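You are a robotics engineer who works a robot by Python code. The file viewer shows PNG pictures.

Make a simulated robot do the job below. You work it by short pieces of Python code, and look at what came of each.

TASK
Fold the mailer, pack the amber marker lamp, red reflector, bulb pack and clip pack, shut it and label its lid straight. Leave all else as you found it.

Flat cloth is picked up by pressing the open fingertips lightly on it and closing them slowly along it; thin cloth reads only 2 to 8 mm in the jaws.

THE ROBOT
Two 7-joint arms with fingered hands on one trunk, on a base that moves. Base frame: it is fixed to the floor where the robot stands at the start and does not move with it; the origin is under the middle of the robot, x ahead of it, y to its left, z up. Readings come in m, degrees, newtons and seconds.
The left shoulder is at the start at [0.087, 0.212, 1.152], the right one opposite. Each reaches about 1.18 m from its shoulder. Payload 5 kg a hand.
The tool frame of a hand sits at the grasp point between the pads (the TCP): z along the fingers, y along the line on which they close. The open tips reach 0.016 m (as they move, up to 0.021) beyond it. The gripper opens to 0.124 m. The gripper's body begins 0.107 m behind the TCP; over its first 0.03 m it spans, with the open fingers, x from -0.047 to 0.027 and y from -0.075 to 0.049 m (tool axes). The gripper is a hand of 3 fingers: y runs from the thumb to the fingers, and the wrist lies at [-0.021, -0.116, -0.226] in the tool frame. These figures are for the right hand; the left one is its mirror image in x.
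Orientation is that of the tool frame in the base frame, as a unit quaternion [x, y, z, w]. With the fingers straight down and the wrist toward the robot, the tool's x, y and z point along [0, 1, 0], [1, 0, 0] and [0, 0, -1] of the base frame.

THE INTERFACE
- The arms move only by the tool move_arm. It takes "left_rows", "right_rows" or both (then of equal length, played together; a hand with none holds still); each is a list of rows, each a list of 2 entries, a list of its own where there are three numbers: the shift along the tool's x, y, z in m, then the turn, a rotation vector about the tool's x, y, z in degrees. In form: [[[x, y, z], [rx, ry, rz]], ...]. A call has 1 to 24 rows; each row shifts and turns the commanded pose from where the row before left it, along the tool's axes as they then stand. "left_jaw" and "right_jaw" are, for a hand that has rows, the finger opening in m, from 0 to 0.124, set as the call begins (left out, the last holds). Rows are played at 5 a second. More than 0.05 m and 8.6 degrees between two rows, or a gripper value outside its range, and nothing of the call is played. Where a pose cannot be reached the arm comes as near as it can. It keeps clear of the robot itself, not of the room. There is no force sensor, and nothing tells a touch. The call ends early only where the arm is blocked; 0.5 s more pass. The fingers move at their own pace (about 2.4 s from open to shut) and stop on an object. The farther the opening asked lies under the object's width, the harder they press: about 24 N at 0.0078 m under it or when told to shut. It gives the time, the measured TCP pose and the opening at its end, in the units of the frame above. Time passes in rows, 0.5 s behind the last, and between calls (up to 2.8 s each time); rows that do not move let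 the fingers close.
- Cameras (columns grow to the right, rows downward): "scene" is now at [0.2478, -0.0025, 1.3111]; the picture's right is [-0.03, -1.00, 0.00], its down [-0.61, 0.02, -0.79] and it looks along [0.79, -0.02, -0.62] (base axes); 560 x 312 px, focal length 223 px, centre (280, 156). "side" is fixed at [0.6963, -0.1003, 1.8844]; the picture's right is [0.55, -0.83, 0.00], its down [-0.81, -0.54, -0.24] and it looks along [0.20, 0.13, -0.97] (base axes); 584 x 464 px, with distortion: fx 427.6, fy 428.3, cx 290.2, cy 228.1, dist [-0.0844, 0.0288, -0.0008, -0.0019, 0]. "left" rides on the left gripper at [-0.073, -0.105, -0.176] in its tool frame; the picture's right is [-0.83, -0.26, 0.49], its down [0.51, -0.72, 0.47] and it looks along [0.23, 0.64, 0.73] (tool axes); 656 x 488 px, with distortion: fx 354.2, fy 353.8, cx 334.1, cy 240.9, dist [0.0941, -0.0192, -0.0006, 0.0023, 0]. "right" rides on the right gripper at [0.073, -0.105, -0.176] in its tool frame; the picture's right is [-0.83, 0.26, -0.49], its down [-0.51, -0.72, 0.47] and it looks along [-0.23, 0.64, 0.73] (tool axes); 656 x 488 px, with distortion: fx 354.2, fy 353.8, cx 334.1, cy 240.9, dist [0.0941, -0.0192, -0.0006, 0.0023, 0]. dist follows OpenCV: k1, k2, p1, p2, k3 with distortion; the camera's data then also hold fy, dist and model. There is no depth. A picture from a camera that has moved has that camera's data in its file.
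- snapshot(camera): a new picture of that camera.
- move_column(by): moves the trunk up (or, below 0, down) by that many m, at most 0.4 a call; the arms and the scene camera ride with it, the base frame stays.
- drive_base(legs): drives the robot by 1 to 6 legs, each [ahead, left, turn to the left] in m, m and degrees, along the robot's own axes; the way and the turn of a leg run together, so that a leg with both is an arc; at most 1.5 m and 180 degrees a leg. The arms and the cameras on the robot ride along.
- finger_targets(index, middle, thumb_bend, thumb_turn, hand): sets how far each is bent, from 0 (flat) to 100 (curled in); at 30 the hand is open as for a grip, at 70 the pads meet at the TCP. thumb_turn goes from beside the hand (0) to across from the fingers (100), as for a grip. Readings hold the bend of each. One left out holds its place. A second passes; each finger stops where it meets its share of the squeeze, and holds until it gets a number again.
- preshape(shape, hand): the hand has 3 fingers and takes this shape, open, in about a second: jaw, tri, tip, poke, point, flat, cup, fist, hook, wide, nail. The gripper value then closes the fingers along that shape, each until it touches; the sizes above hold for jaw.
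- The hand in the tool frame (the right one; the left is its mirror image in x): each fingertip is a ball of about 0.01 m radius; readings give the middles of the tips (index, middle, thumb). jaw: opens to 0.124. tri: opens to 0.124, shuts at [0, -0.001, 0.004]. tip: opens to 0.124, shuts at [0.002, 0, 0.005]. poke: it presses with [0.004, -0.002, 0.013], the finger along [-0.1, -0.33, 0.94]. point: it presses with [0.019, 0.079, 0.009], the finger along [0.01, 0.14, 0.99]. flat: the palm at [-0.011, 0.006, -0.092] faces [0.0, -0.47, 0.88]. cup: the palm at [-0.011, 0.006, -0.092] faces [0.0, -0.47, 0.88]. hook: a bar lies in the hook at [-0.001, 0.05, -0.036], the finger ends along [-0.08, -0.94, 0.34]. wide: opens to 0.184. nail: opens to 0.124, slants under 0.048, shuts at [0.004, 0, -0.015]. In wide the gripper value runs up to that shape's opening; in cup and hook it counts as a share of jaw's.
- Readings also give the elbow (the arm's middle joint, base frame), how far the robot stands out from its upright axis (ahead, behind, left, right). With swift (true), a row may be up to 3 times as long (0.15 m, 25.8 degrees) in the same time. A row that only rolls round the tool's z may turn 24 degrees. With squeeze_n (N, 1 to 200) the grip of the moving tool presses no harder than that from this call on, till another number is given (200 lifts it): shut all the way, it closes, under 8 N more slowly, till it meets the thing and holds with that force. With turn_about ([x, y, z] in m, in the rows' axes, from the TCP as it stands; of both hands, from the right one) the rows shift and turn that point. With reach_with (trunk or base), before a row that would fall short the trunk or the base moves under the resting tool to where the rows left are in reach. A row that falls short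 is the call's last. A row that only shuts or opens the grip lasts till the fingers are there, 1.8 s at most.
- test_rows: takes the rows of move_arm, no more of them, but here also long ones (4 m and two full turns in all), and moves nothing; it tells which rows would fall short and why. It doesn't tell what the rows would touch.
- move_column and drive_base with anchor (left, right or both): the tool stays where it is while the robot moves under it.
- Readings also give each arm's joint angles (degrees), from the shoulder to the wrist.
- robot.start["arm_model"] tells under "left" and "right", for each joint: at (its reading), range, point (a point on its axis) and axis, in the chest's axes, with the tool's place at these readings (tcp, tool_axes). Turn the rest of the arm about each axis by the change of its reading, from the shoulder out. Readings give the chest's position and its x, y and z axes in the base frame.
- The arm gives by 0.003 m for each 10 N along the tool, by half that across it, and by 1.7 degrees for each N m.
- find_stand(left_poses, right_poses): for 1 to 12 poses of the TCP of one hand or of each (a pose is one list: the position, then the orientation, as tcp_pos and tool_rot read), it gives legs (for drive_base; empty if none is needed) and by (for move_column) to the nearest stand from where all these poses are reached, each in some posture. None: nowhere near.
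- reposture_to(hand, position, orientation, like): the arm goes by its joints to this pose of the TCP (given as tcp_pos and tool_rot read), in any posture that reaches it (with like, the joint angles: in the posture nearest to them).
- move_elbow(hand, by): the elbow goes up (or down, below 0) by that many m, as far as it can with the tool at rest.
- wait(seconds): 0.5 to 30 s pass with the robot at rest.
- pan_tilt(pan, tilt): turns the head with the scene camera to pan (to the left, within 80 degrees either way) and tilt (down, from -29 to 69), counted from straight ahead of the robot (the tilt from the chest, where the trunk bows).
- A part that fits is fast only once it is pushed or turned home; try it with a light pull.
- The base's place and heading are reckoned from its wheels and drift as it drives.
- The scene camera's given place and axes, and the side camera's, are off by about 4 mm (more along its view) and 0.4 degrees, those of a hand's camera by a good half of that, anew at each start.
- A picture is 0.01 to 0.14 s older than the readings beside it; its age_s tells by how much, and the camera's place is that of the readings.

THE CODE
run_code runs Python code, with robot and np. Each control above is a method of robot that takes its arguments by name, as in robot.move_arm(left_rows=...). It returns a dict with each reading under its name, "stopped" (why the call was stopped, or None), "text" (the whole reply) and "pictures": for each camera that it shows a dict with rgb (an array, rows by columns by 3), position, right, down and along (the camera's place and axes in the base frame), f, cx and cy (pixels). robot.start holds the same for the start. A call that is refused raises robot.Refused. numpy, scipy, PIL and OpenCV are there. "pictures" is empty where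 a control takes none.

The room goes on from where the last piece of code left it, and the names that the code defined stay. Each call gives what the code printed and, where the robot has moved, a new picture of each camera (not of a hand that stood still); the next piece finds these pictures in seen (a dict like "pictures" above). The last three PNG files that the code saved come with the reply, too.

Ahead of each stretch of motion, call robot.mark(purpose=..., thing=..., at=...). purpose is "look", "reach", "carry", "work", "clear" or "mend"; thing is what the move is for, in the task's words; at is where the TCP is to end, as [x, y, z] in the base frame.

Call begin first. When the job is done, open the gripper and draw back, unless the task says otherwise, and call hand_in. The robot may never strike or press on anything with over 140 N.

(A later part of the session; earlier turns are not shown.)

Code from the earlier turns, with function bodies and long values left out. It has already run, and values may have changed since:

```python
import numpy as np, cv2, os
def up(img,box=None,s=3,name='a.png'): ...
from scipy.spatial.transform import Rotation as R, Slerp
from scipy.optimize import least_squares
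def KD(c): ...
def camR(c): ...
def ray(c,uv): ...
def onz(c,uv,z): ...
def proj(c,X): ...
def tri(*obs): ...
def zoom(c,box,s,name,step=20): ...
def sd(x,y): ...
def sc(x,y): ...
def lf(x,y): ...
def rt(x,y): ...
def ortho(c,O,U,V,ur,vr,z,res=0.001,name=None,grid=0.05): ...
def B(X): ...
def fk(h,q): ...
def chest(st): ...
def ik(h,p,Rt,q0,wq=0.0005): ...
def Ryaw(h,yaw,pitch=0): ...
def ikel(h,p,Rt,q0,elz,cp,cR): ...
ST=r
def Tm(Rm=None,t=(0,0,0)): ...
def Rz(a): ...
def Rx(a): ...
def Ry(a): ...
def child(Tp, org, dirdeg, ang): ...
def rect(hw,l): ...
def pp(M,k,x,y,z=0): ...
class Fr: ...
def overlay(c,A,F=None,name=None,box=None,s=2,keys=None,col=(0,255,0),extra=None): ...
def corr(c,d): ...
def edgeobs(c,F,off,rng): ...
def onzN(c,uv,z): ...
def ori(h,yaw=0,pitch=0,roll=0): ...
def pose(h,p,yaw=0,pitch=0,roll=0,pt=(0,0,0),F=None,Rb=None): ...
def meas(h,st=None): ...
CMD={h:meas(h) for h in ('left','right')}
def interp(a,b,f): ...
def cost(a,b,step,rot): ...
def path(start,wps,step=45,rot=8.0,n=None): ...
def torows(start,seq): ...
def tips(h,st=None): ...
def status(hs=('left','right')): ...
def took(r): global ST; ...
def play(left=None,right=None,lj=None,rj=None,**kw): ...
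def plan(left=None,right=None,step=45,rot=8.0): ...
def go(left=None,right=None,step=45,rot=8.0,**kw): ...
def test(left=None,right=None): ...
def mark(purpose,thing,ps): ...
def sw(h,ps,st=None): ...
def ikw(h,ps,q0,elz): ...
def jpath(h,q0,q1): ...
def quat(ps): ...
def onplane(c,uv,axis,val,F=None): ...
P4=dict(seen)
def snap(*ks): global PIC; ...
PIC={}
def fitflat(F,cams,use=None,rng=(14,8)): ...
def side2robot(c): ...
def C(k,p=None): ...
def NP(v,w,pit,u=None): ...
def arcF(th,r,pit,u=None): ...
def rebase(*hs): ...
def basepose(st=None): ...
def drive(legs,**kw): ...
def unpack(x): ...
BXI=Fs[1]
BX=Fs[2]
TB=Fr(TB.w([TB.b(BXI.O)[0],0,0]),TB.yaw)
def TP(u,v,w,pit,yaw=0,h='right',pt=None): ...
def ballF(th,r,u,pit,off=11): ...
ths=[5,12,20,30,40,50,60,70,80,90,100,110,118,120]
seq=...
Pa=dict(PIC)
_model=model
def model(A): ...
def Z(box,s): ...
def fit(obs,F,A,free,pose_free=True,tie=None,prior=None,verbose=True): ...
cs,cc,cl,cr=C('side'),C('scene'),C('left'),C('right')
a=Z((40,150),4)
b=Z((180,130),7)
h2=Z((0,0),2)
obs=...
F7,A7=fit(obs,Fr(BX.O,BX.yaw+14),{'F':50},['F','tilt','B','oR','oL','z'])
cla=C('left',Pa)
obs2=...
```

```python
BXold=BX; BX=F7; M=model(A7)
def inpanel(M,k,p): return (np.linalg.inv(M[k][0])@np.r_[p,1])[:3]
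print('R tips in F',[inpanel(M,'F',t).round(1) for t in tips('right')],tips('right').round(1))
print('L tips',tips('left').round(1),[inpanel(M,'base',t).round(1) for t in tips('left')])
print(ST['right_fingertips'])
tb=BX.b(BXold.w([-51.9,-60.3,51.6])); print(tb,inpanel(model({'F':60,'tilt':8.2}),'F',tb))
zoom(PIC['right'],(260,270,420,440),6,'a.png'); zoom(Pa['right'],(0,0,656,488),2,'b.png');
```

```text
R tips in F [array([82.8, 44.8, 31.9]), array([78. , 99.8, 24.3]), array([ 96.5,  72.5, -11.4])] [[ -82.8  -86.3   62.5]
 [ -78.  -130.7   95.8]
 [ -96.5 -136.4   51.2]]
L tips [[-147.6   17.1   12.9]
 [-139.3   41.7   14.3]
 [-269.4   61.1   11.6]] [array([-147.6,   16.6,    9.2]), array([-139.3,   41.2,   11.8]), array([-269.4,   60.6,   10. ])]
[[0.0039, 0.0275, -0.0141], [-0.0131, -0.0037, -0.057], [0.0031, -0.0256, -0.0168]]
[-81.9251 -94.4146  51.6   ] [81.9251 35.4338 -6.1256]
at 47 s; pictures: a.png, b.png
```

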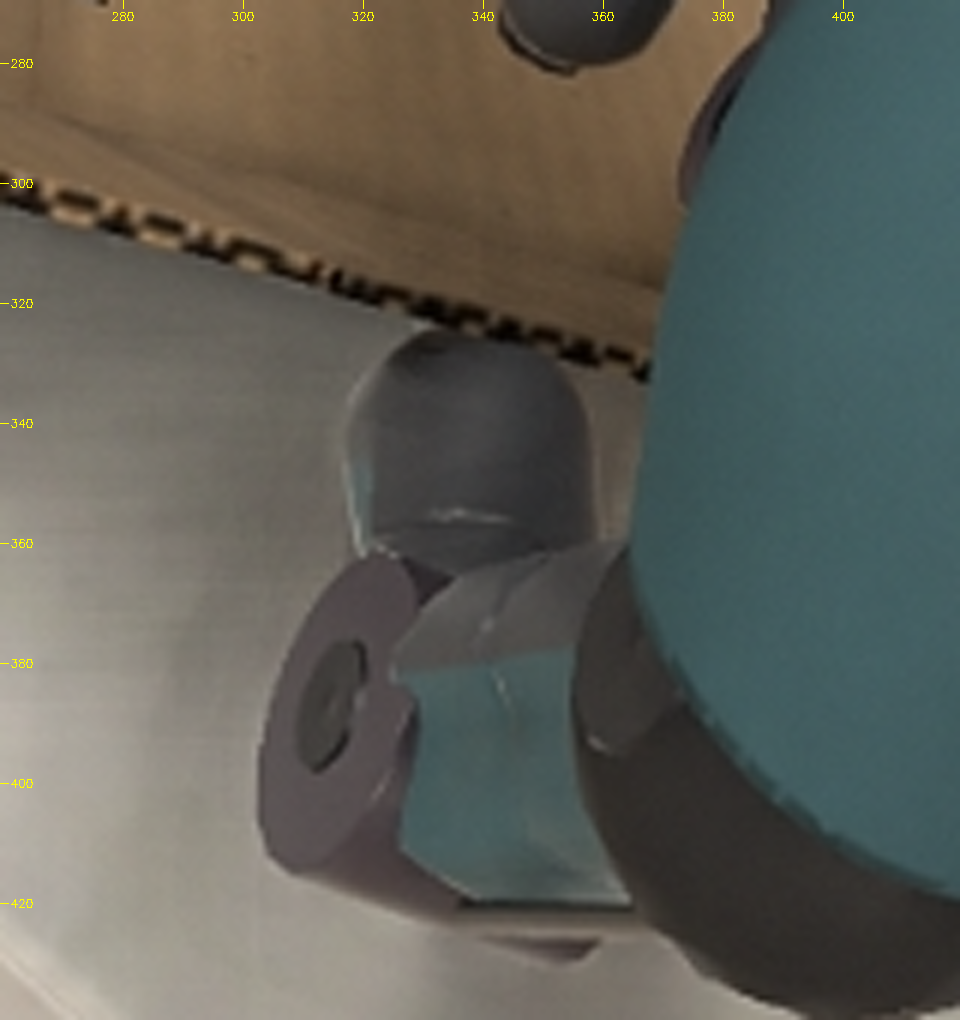

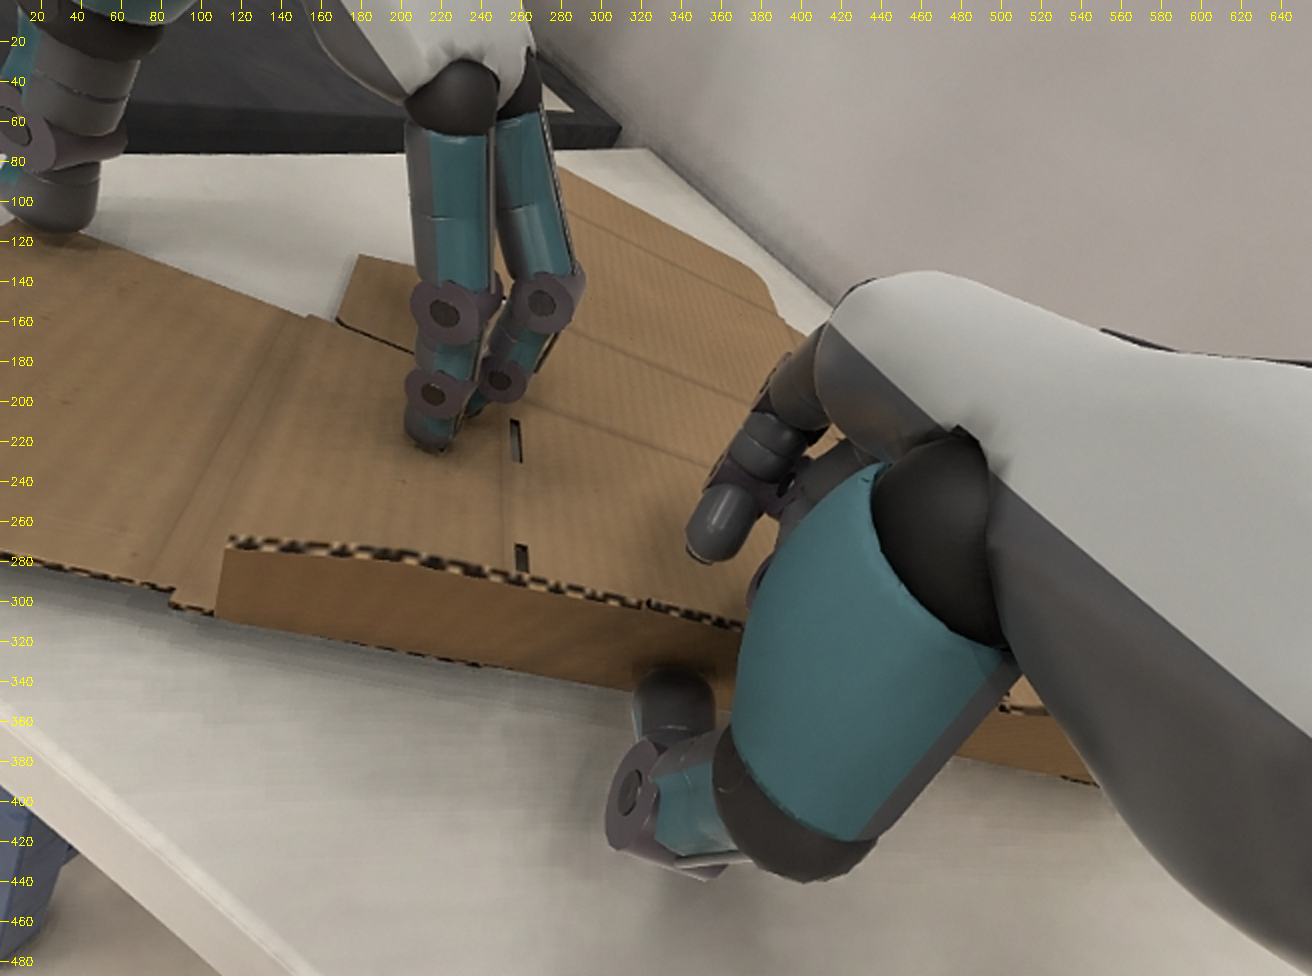

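```python
rebase('right')
seq=path(CMD['right'],[ballF(33,70,-92,18),ballF(19,69,-85,18)],8,5)
mark('mend','mailer front wall',seq[-1])
play(right=seq); status(); snap('left','right')
for k,n in (('left','a.png'),('right','b.png')): overlay(C(k),{'F':20},name=n,keys=['F','eFL','eFR','base','iL','oL']);
```

```text
left tcp [-206.4   41.7   14.4] err [-0.8  1.4  3.9] [ 0.2 -0.   0.3] w 0.1109 jaw [34.0, 34.0, 34.0, 98.0] elb [-665. -171.  188.] q [ 44.  36. -26.  88.  72. -75. -51.]
   tips [[-146.2, 16.2, 10.5], [-139.7, 38.3, 10.8], [-270.7, 58.9, 9.0]]
right tcp [ -82.2 -112.7    4.6] err [-0.4  0.1 -0.4] [-0.2  0.  -0.2] w 0.0358 nail [70.0, 93.0, 50.0, 100.0] elb [ 190. -620.  346.] q [  81.   37. -103.  108.    3.  -41.   78.]
   tips [[-86.0, -90.9, 26.4], [-69.2, -133.8, 57.7], [-84.5, -145.3, 11.0]]
at 49 s; pictures: scene, right, side, a.png, b.png
```

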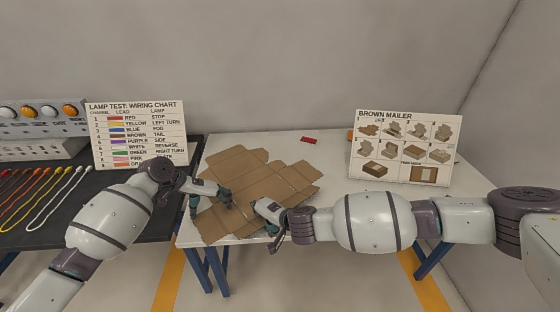

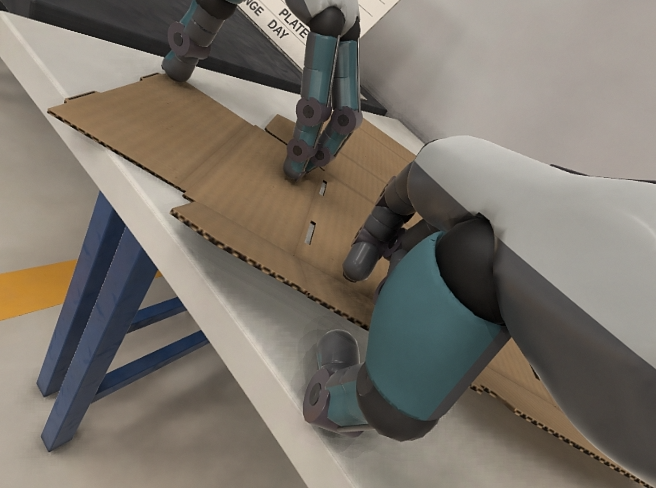

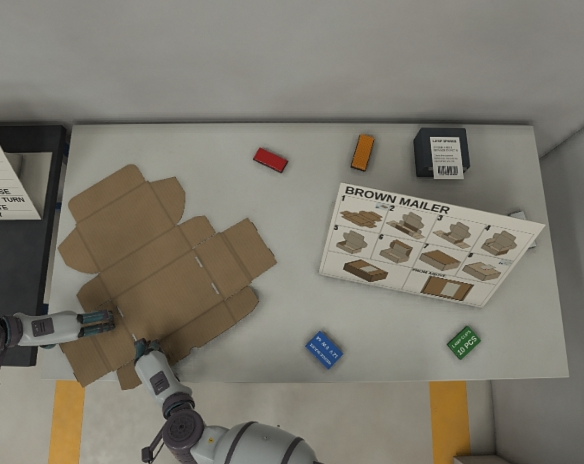

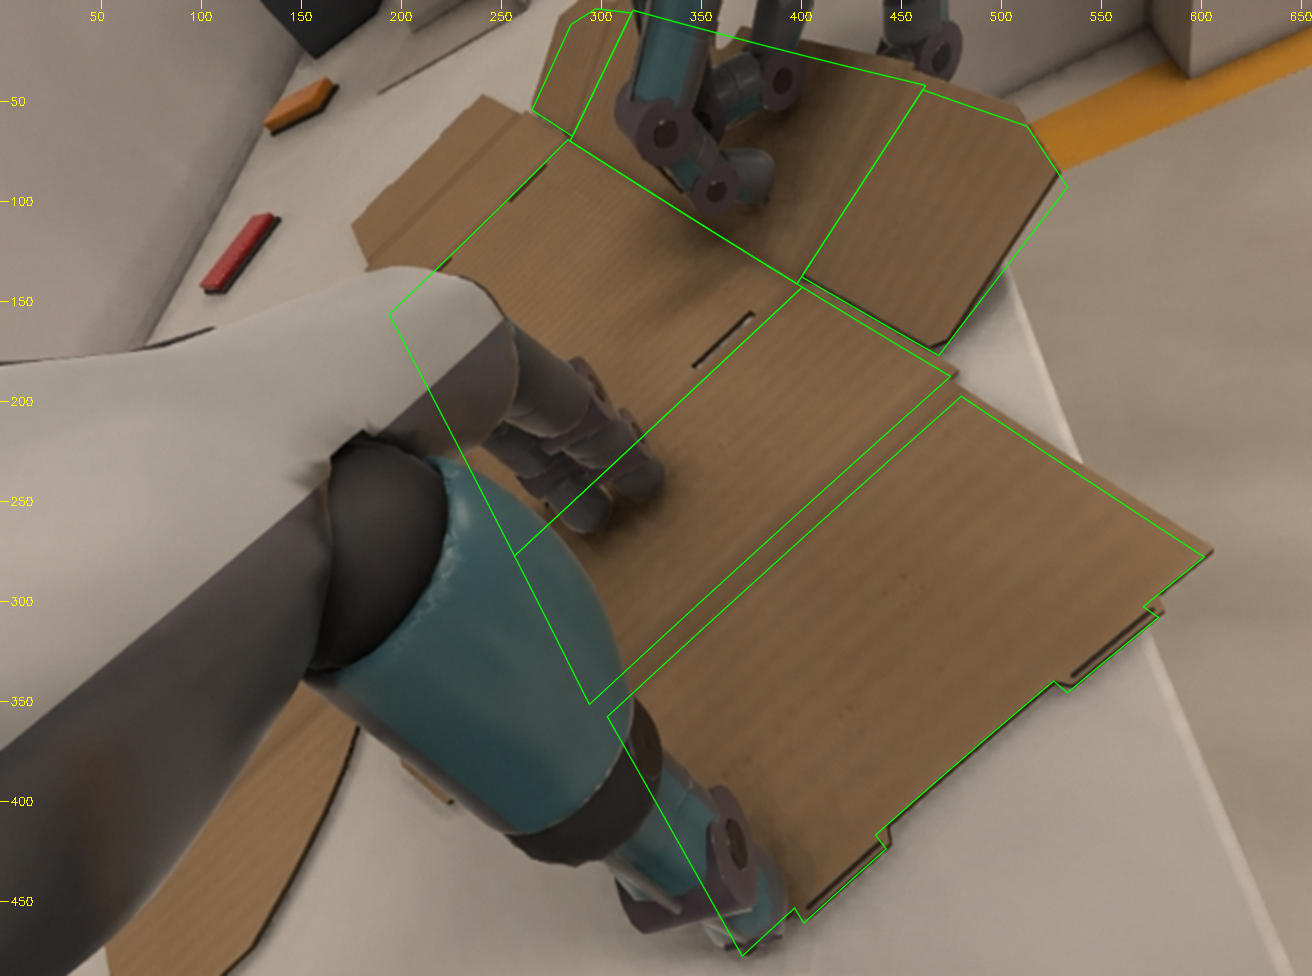

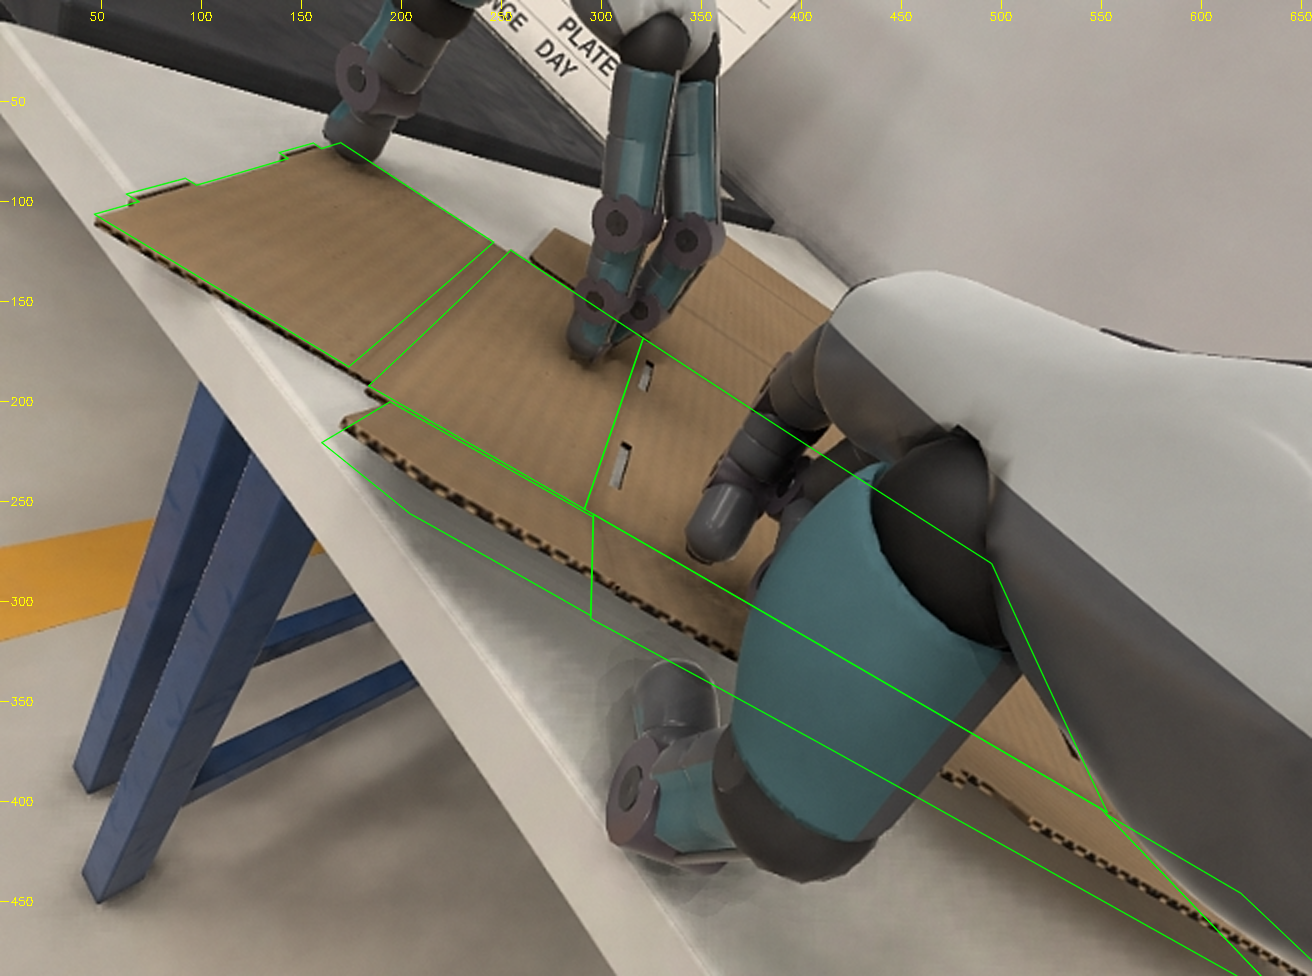

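```python
cl,cr=C('left'),C('right')
obs=[(cl,h2(1213,550),'iL',(-70.5,73.7)),(cl,h2(1061,171),'eFL',(-59,72)),(cl,h2(1015,104),'eFL',(-71.5,47)),(cl,h2(724,341),'base',(-114,-41)),(cl,h2(483,94),'iR',(70.5,73.7)),(cl,h2(352,225),'iR',(-70.5,73.7)),
(cr,h2(621,466),'base',(-114,-41)),(cr,h2(342,422),'eFL',(-59,72)),(cr,h2(97,222),'iL',(-70.5,73.7))]
BX,A=fit(obs,BX,{'F':33},['F'])
U=85
l0=(CMD['left'][0]+[0,0,0.018],CMD['left'][1]); l1=pose('left',(-45,10,32),90,1); Lp=pose('left',(-45,10,5.5),90,1)
L=path(CMD['left'],[l0],9)+path(l0,[l1],30,6)+path(l1,[pose('left',(-45,10,14),90,1)],9)+path(pose('left',(-45,10,14),90,1),[Lp],4.5)
Rr=path(CMD['right'],[TP(-60,-156,13,15),TP(60,-156,13,15),ballF(24,62,U,15)],22,5)
mark('reach','mailer base and front wall',Lp)
print(len(L),len(Rr))
play(left=L,right=Rr); status()
```

```text
dpose [ 0.9 -1.2  0.2] {'F': 27.2} res [1.8 0.9 0.4 0.2 0.1 0.2 0.4 0.8 1.6]
12 9
left tcp [-45.9  13.8  13.7] err [-0.9  3.8  8.2] [ 0.7 -0.3  0.3] w 0.1095 jaw [34.0, 35.0, 35.0, 98.0] elb [-549. -179.  163.] q [ 50.  23. -32.  84.  53. -68. -27.]
   tips [[19.0, 5.9, 10.0], [17.5, 30.0, 10.8], [-113.2, 13.4, 10.2]]
right tcp [  89.3 -106.1    6.6] err [ 1.1 -0.6  0.3] [-0.3  0.1  0.2] w 0.0358 nail [70.0, 93.0, 50.0, 100.0] elb [ 219. -641.  419.] q [  91.   43. -111.   95.   18.  -20.   69.]
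   tips [[85.4, -83.1, 27.2], [102.6, -124.1, 60.8], [87.3, -138.2, 14.8]]
at 52 s; pictures: scene, right, left, side
```

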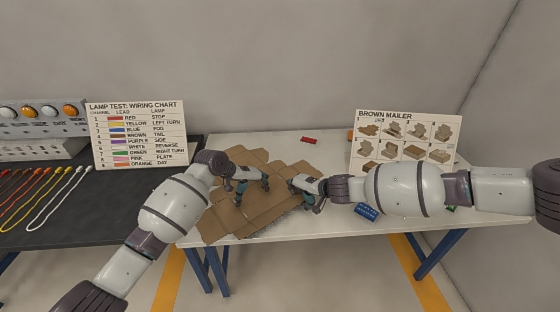

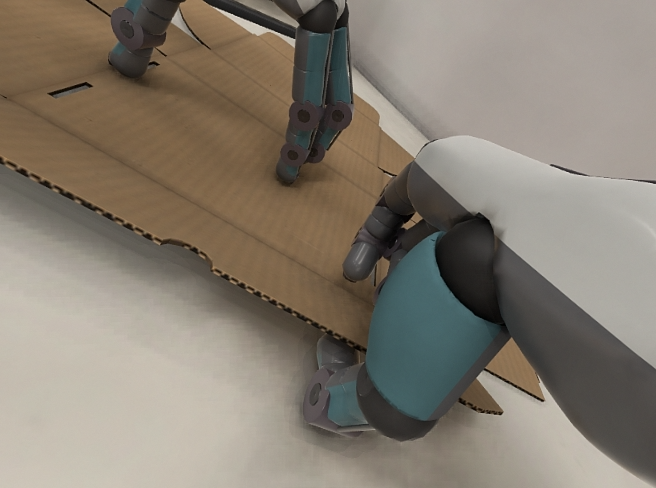

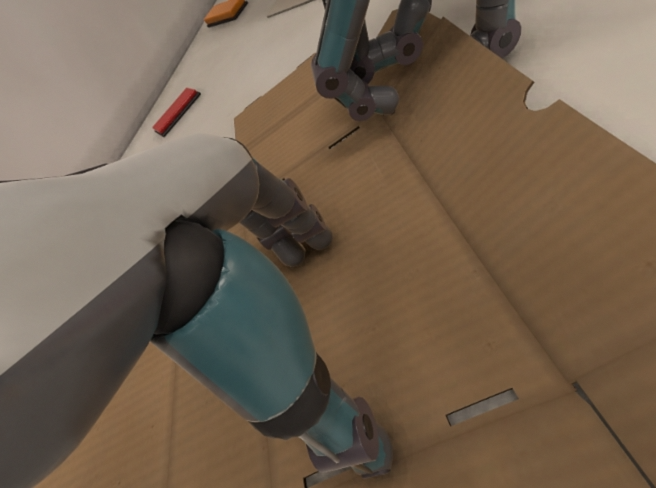

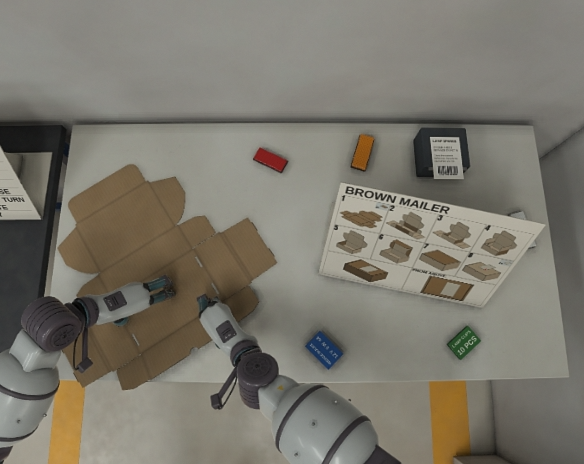

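```python
ths=[32,42,52,62,72,82,92,102,112,120,125,125]
seq=[ballF(t,62,U,15) for t in ths]
mark('work','mailer front wall',seq[-1])
play(right=seq); snap('left','right'); Pa=dict(PIC); status()
play(right=[ballF(t,62,U,15) for t in (112,98,84,72)]); snap(); status(['right'])
ks=['F','eFL','eFR','base']
overlay(C('left',Pa),{'F':125},name='a.png',keys=ks); overlay(C('left'),{'F':90},name='b.png',keys=ks); overlay(C('right'),{'F':90},name='c.png',keys=ks);
```

```text
left tcp [-44.3  14.7  14.8] err [0.7 4.7 9.3] [ 0.7 -0.3  0.3] w 0.1122 jaw [34.0, 34.0, 34.0, 98.0] elb [-548. -179.  164.] q [ 50.  23. -32.  84.  53. -68. -28.]
   tips [[20.6, 6.8, 11.1], [21.3, 30.0, 11.1], [-110.5, 15.4, 9.0]]
right tcp [ 87.6 -17.9  51.9] err [-0.6 -0.1  3.6] [-0.2  0.2  0.3] w 0.0358 nail [70.0, 93.0, 50.0, 100.0] elb [ 200. -560.  462.] q [ 100.   33. -117.   86.   30.  -17.   67.]
   tips [[83.7, 5.0, 72.6], [101.0, -36.0, 106.0], [85.2, -49.1, 61.0]]
right tcp [ 88.5 -75.   44.6] err [ 0.3 -1.  -2.1] [-0.1  0.   0.1] w 0.0364 nail [70.0, 93.0, 50.0, 100.0] elb [ 216. -615.  450.] q [  98.   40. -115.   94.   24.  -20.   68.]
   tips [[84.5, -52.0, 65.3], [101.7, -93.2, 98.7], [85.6, -107.1, 53.8]]
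at 57 s; pictures: scene, right, side, a.png, b.png, c.png
```

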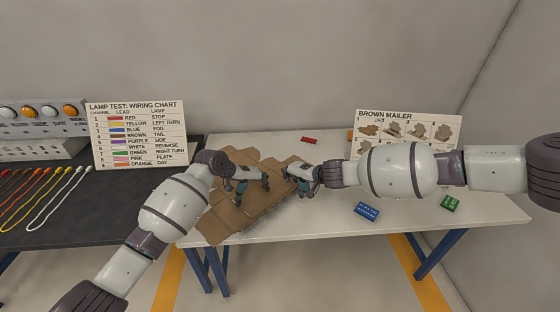

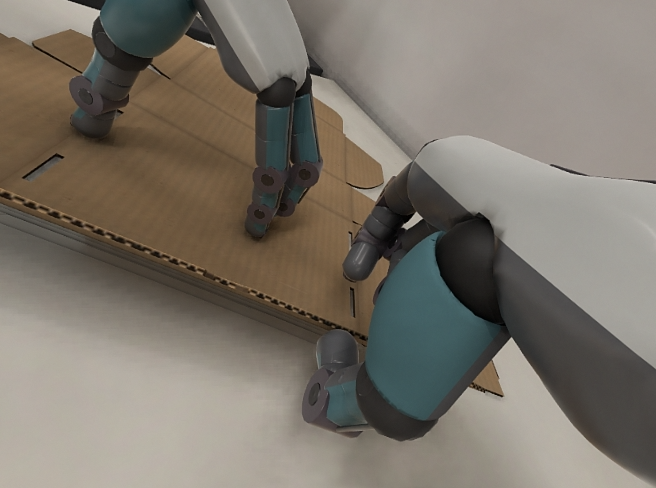

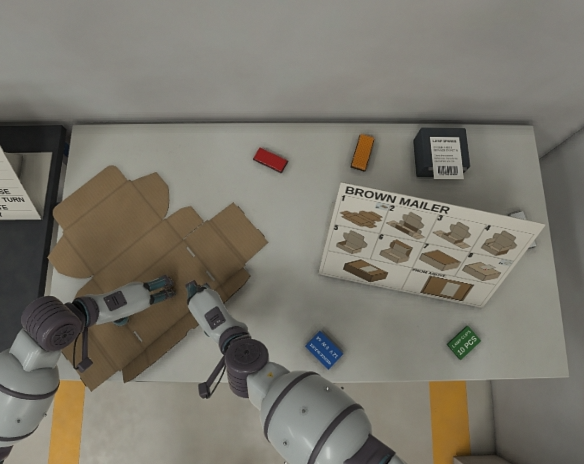

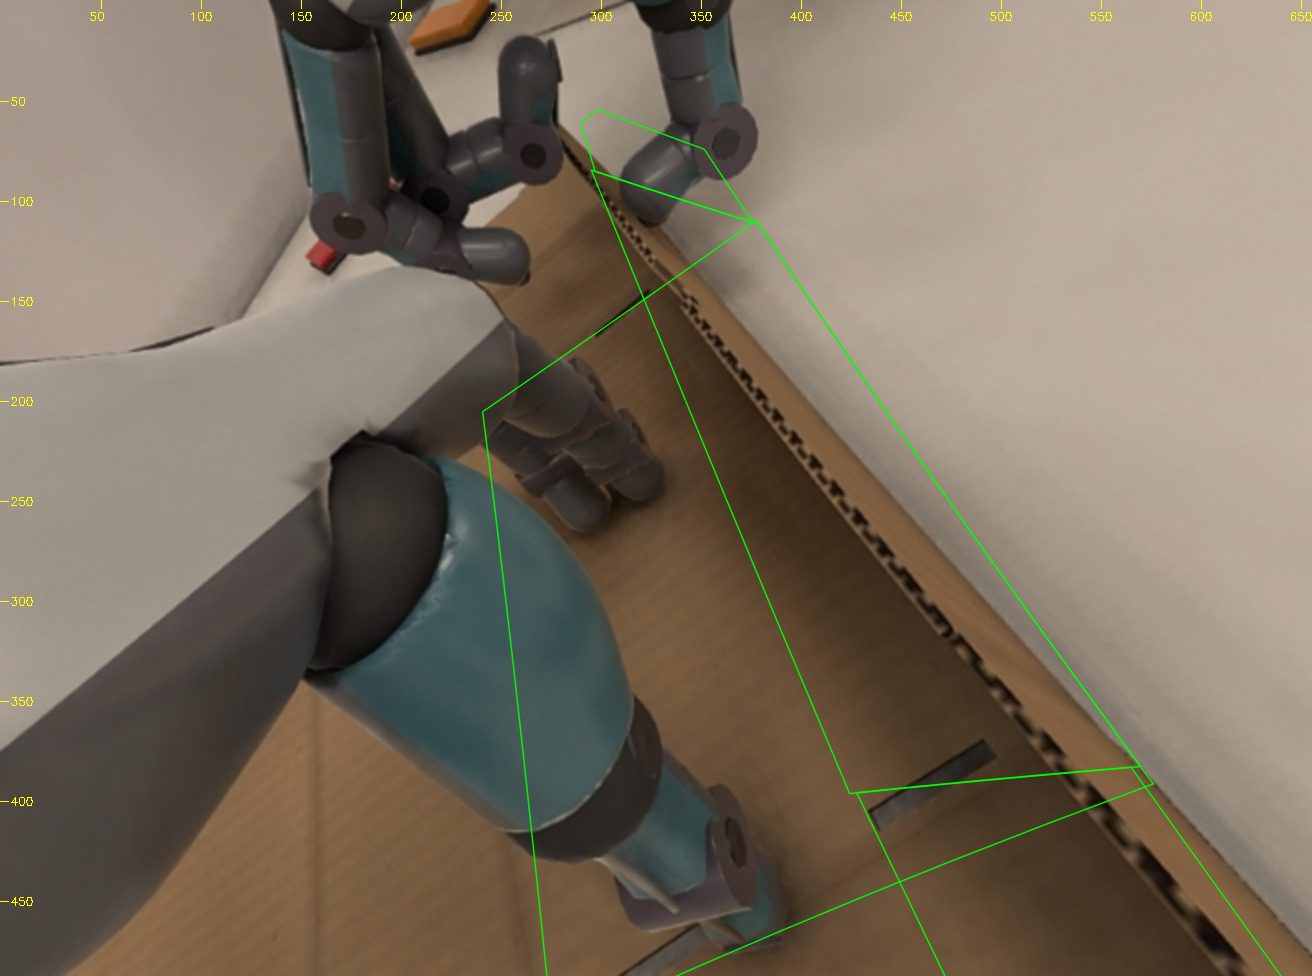

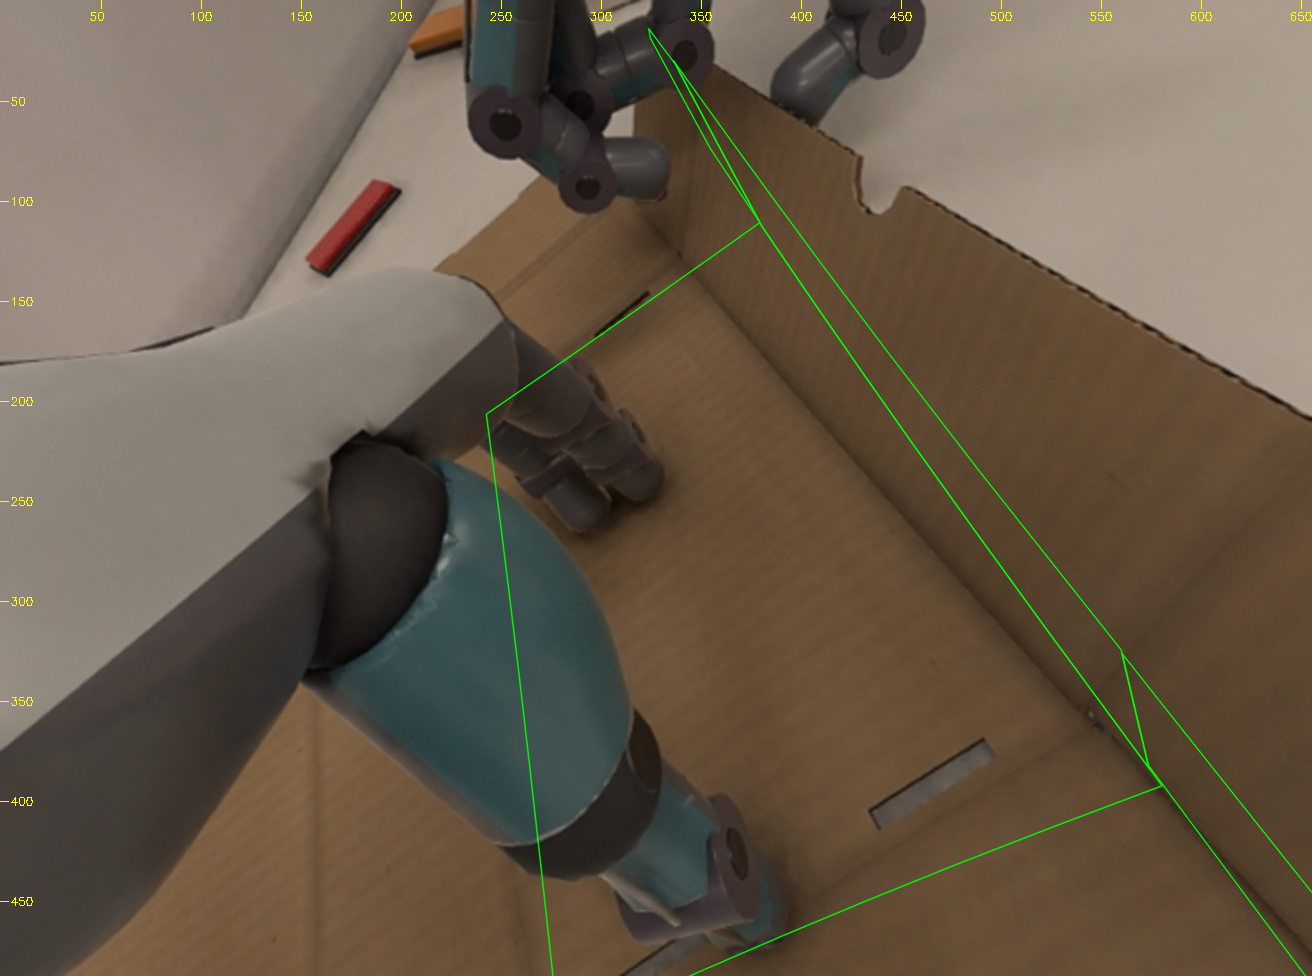

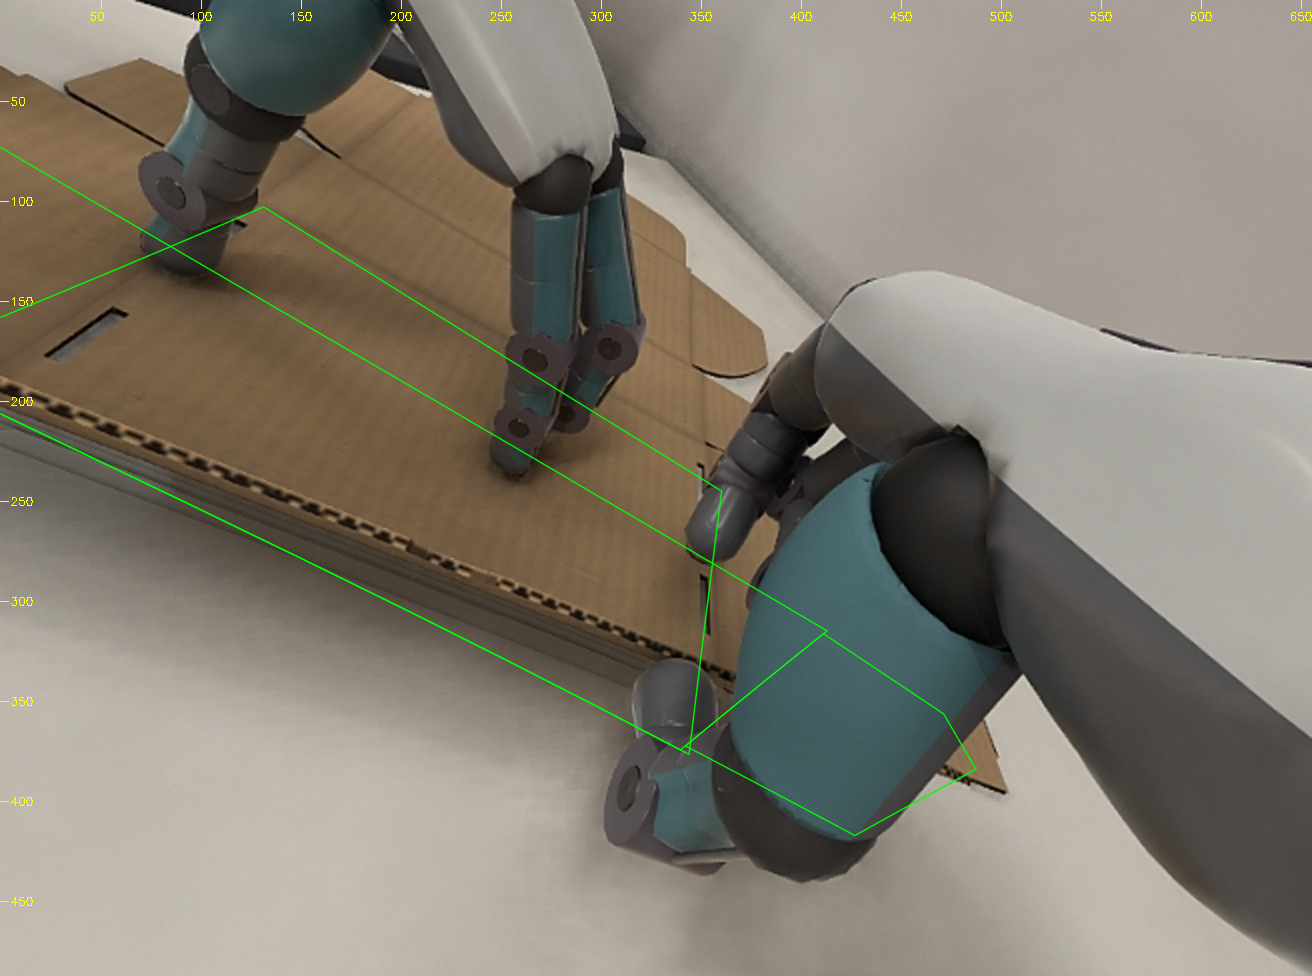

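```python
P8=dict(PIC)
zoom(PIC['side'],(40,150,300,400),4,'a.png')
cs,cc,cl,cr=C('side'),C('scene'),C('left'),C('right')
obs=[(cl,h2(933,783),'base',(-114,-41)),(cl,h2(622,314),'base',(114,-41)),(cl,h2(905,186),'F',(11,76)),(cl,h2(861,156),'F',(-11,76)),(cl,h2(1093,718),'base',(-119,-78)),
(cr,h2(87,335),'base',(-114,-41)),(cr,h2(706,605),'base',(114,-41)),(cr,h2(1007,792),'iR',(70.5,73.7)),(cr,h2(66,88),'eBL',(3.5,72)),(cr,h2(141,59),'eBL',(59,72)),
(cs,(233,203),'iR',(-70.5,73.7)),(cs,(268,241),'iR',(70.5,73.7)),(cs,(91,390.5),'iL',(-70.5,73.7))]
F8,A8=fit(obs,Fr(BX.O,BX.yaw+8),{'F':62},['F']); print(TB.b(F8.O),F8.yaw-TB.yaw)
overlay(C('left',Pa),{'F':103},F=F8,name='b.png',keys=ks);overlay(cl,A8,F=F8,name='c.png',keys=ks);
print(inpanel(model({'F':103}),'F',F8.b(BX.w([85.2,-49.1,61.0]))),inpanel(model(A8),'F',F8.b(BX.w([85.6,-107.1,53.8]))))
```

```text
dpose [ 4.9 18.6 -0.2] {'F': 51.6} res [0.6 1.2 1.5 1.7 0.6 0.9 0.2 0.7 1.3 0.7 1.3 0.9 0.2]
[-54.7827 213.215    0.    ] 40.87966711649311
[-72.9498  60.0014 -15.7211] [-65.4755  79.8062 -12.4532]
at 57 s; pictures: a.png, b.png, c.png
```

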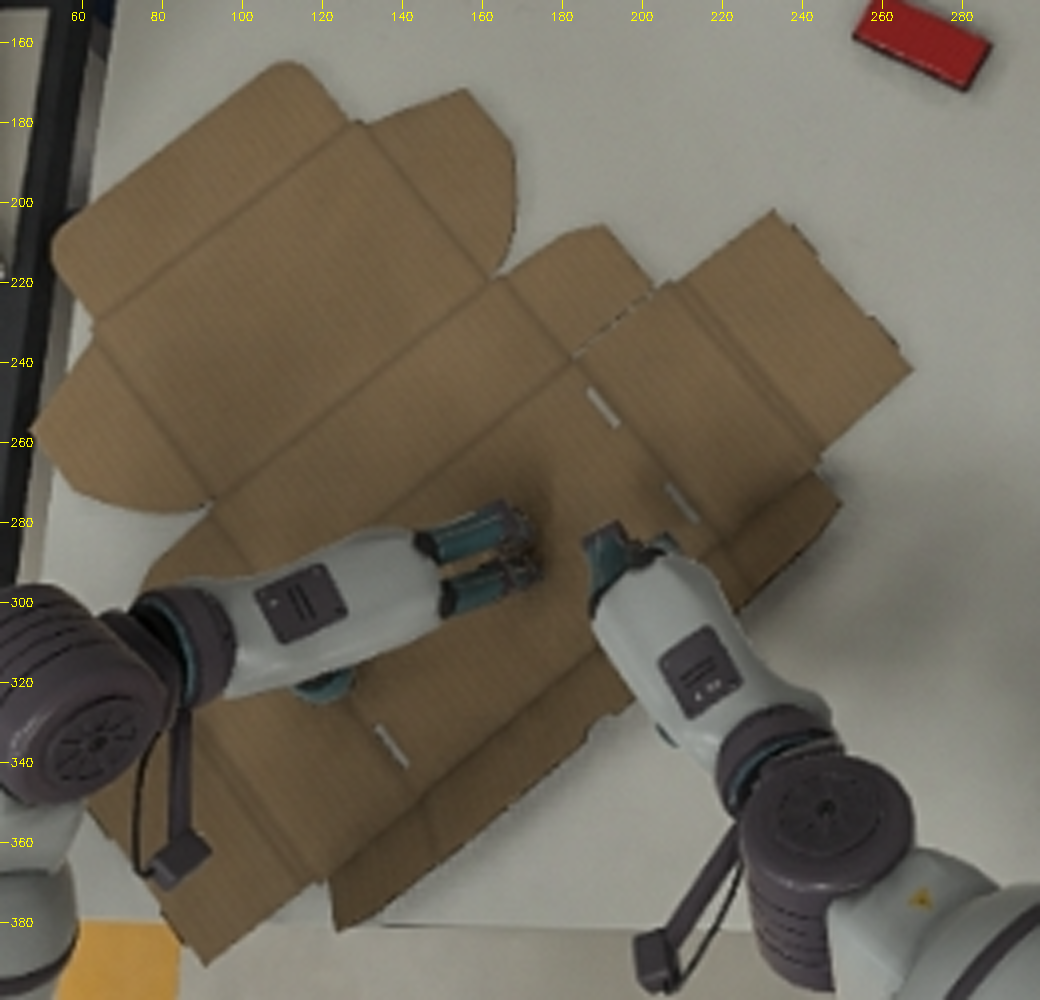

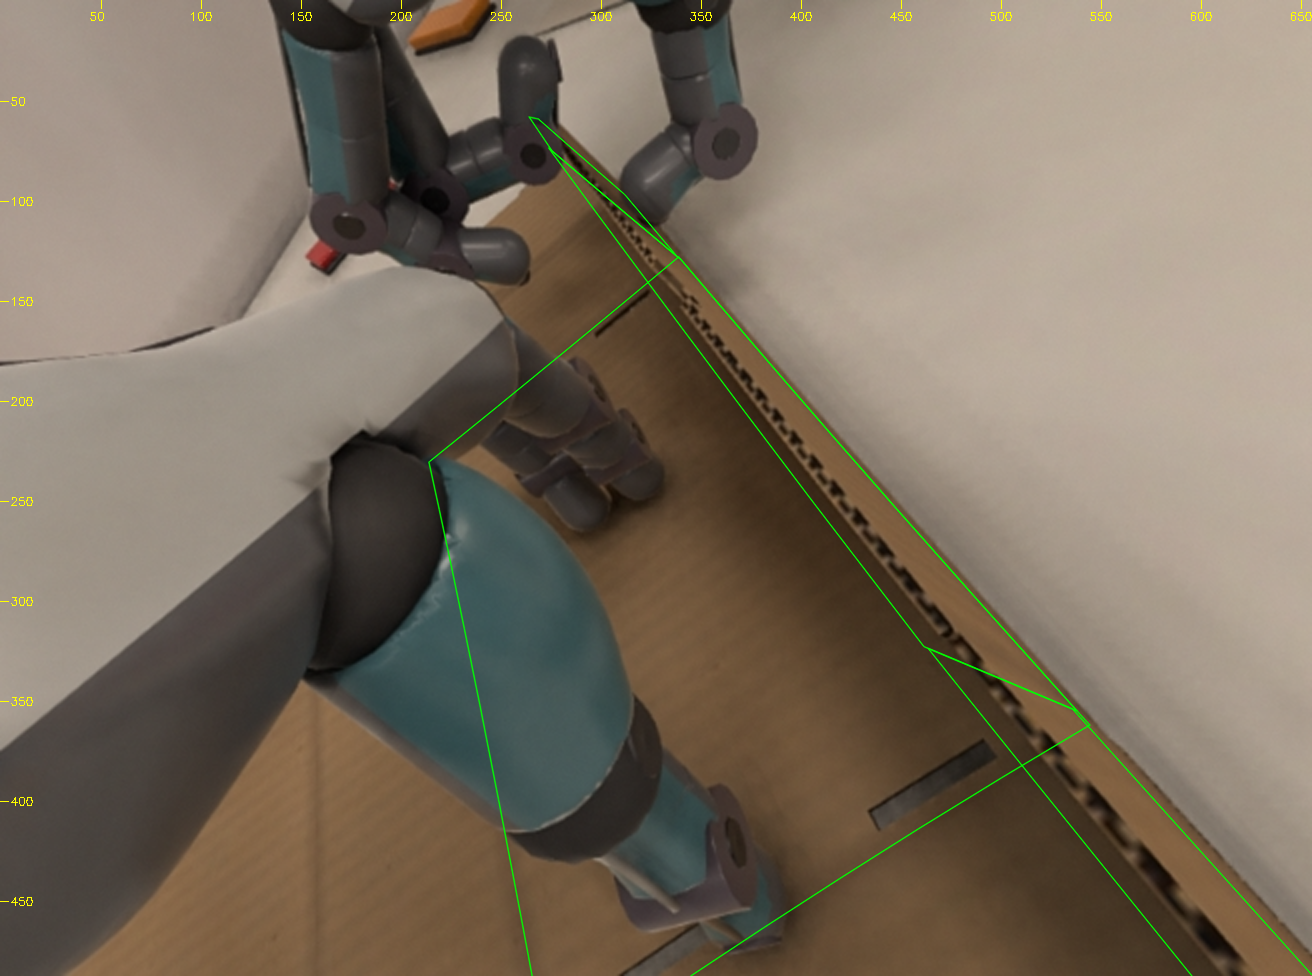

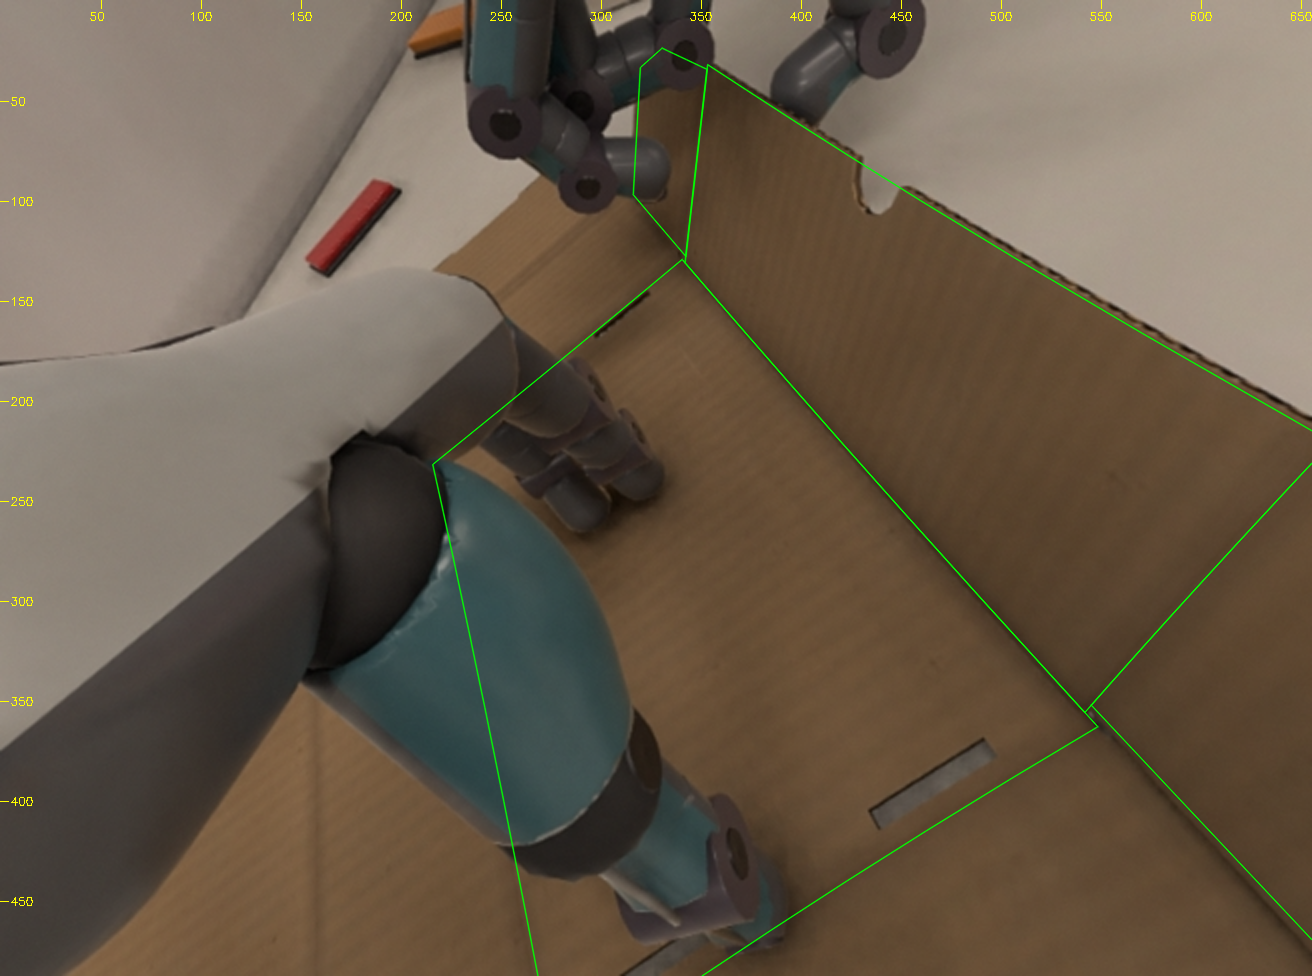

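```python
def intool(c,uv,h,xplane,st):
    p,Rm=meas(h,st); o,d=ray(c,uv); ot=(o-p)@Rm*1000; dt=d@Rm; return (ot+dt*(xplane-ot[0])/dt[0]).round(1)
cl,cr=C('left',P8),C('right',P8)
print('R nail', np.array(ST['right_fingertips'])*1000)
for n,uv,xp in (('iPIP',(505,125),15),('iDIP',(587,187),14),('itip',(640,168),4),('mPIP',(579,104),-5),('mDIP',(685,54),-4),('tIP',(893,38),16),('ttip',(802,88),3)):
    print(n,intool(cl,h2(*uv),'right',xp,ST))
print('L jaw', np.array(ST['left_fingertips'])*1000)
for n,uv,xp in (('iMCP',(553,185),-12),('iPIP',(535,360),-21),('iDIP',(518,428),-19),('itip',(513,451),-9),('mPIP',(610,348),5),('mMCP',(595,170),13),('tIP',(170,191),-13),('ttip',(185,240),0),('tMCP',(212,88),-15)):
    print(n,intool(cr,h2(*uv),'left',xp,ST))
cr3=C('right',P4); st={'left_tcp_pos':Fr([*BXI.O[:2],0.8252],BXI.yaw).w([-66.5,25.2,13.3]),'left_tool_rot':R.from_matrix(BXI.R@ori('left',90)).as_quat()}
for n,uv,xp in (('iPIP',(308,115),-20),('iDIP',(283.5,139),-18),('itip',(270,141),-8),('tIP',(197,64),-13),('ttip',(207,97),0),('iMCP',(333,40),-12)):
    print(n,intool(cr3,uv,'left',xp,st))
```

```text
R nail [[  3.9  27.5 -14.1]
 [-13.1  -3.7 -57. ]
 [  3.  -28.7 -17.1]]
iPIP [ 15.   64.8 -49.1]
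iDIP [ 14.   49.2 -22.9]
itip [  4.   30.5 -16.8]
mPIP [ -5.   42.  -38.6]
mDIP [ -4.    5.8 -39.7]
tIP [ 16.  -52.2 -27.4]
ttip [  3.  -27.4 -18.7]
L jaw [[ -8.3  64.8   5. ]
 [ 15.8  64.6   4.6]
 [ -0.4 -65.7   2.7]]
iMCP [-12.   34.4 -92.3]
iPIP [-21.   54.4 -41.2]
iDIP [-19.   60.7 -10.6]
itip [-9.  63.4  8.2]
mPIP [  5.   75.1 -46.5]
mMCP [ 13.   41.1 -95.3]
tIP [-13.  -68.4 -19.7]
ttip [  0.  -69.4   4.3]
tMCP [-15.  -59.8 -59.8]
iPIP [-20.   48.7 -39.2]
iDIP [-18.   41.3  -8.9]
itip [-8.  31.8  4.6]
tIP [-13.  -42.9 -17.7]
ttip [  0.  -31.2   7.2]
iMCP [-12.   37.  -92.3]
at 57 s; pictures: none, as the robot has not moved
```

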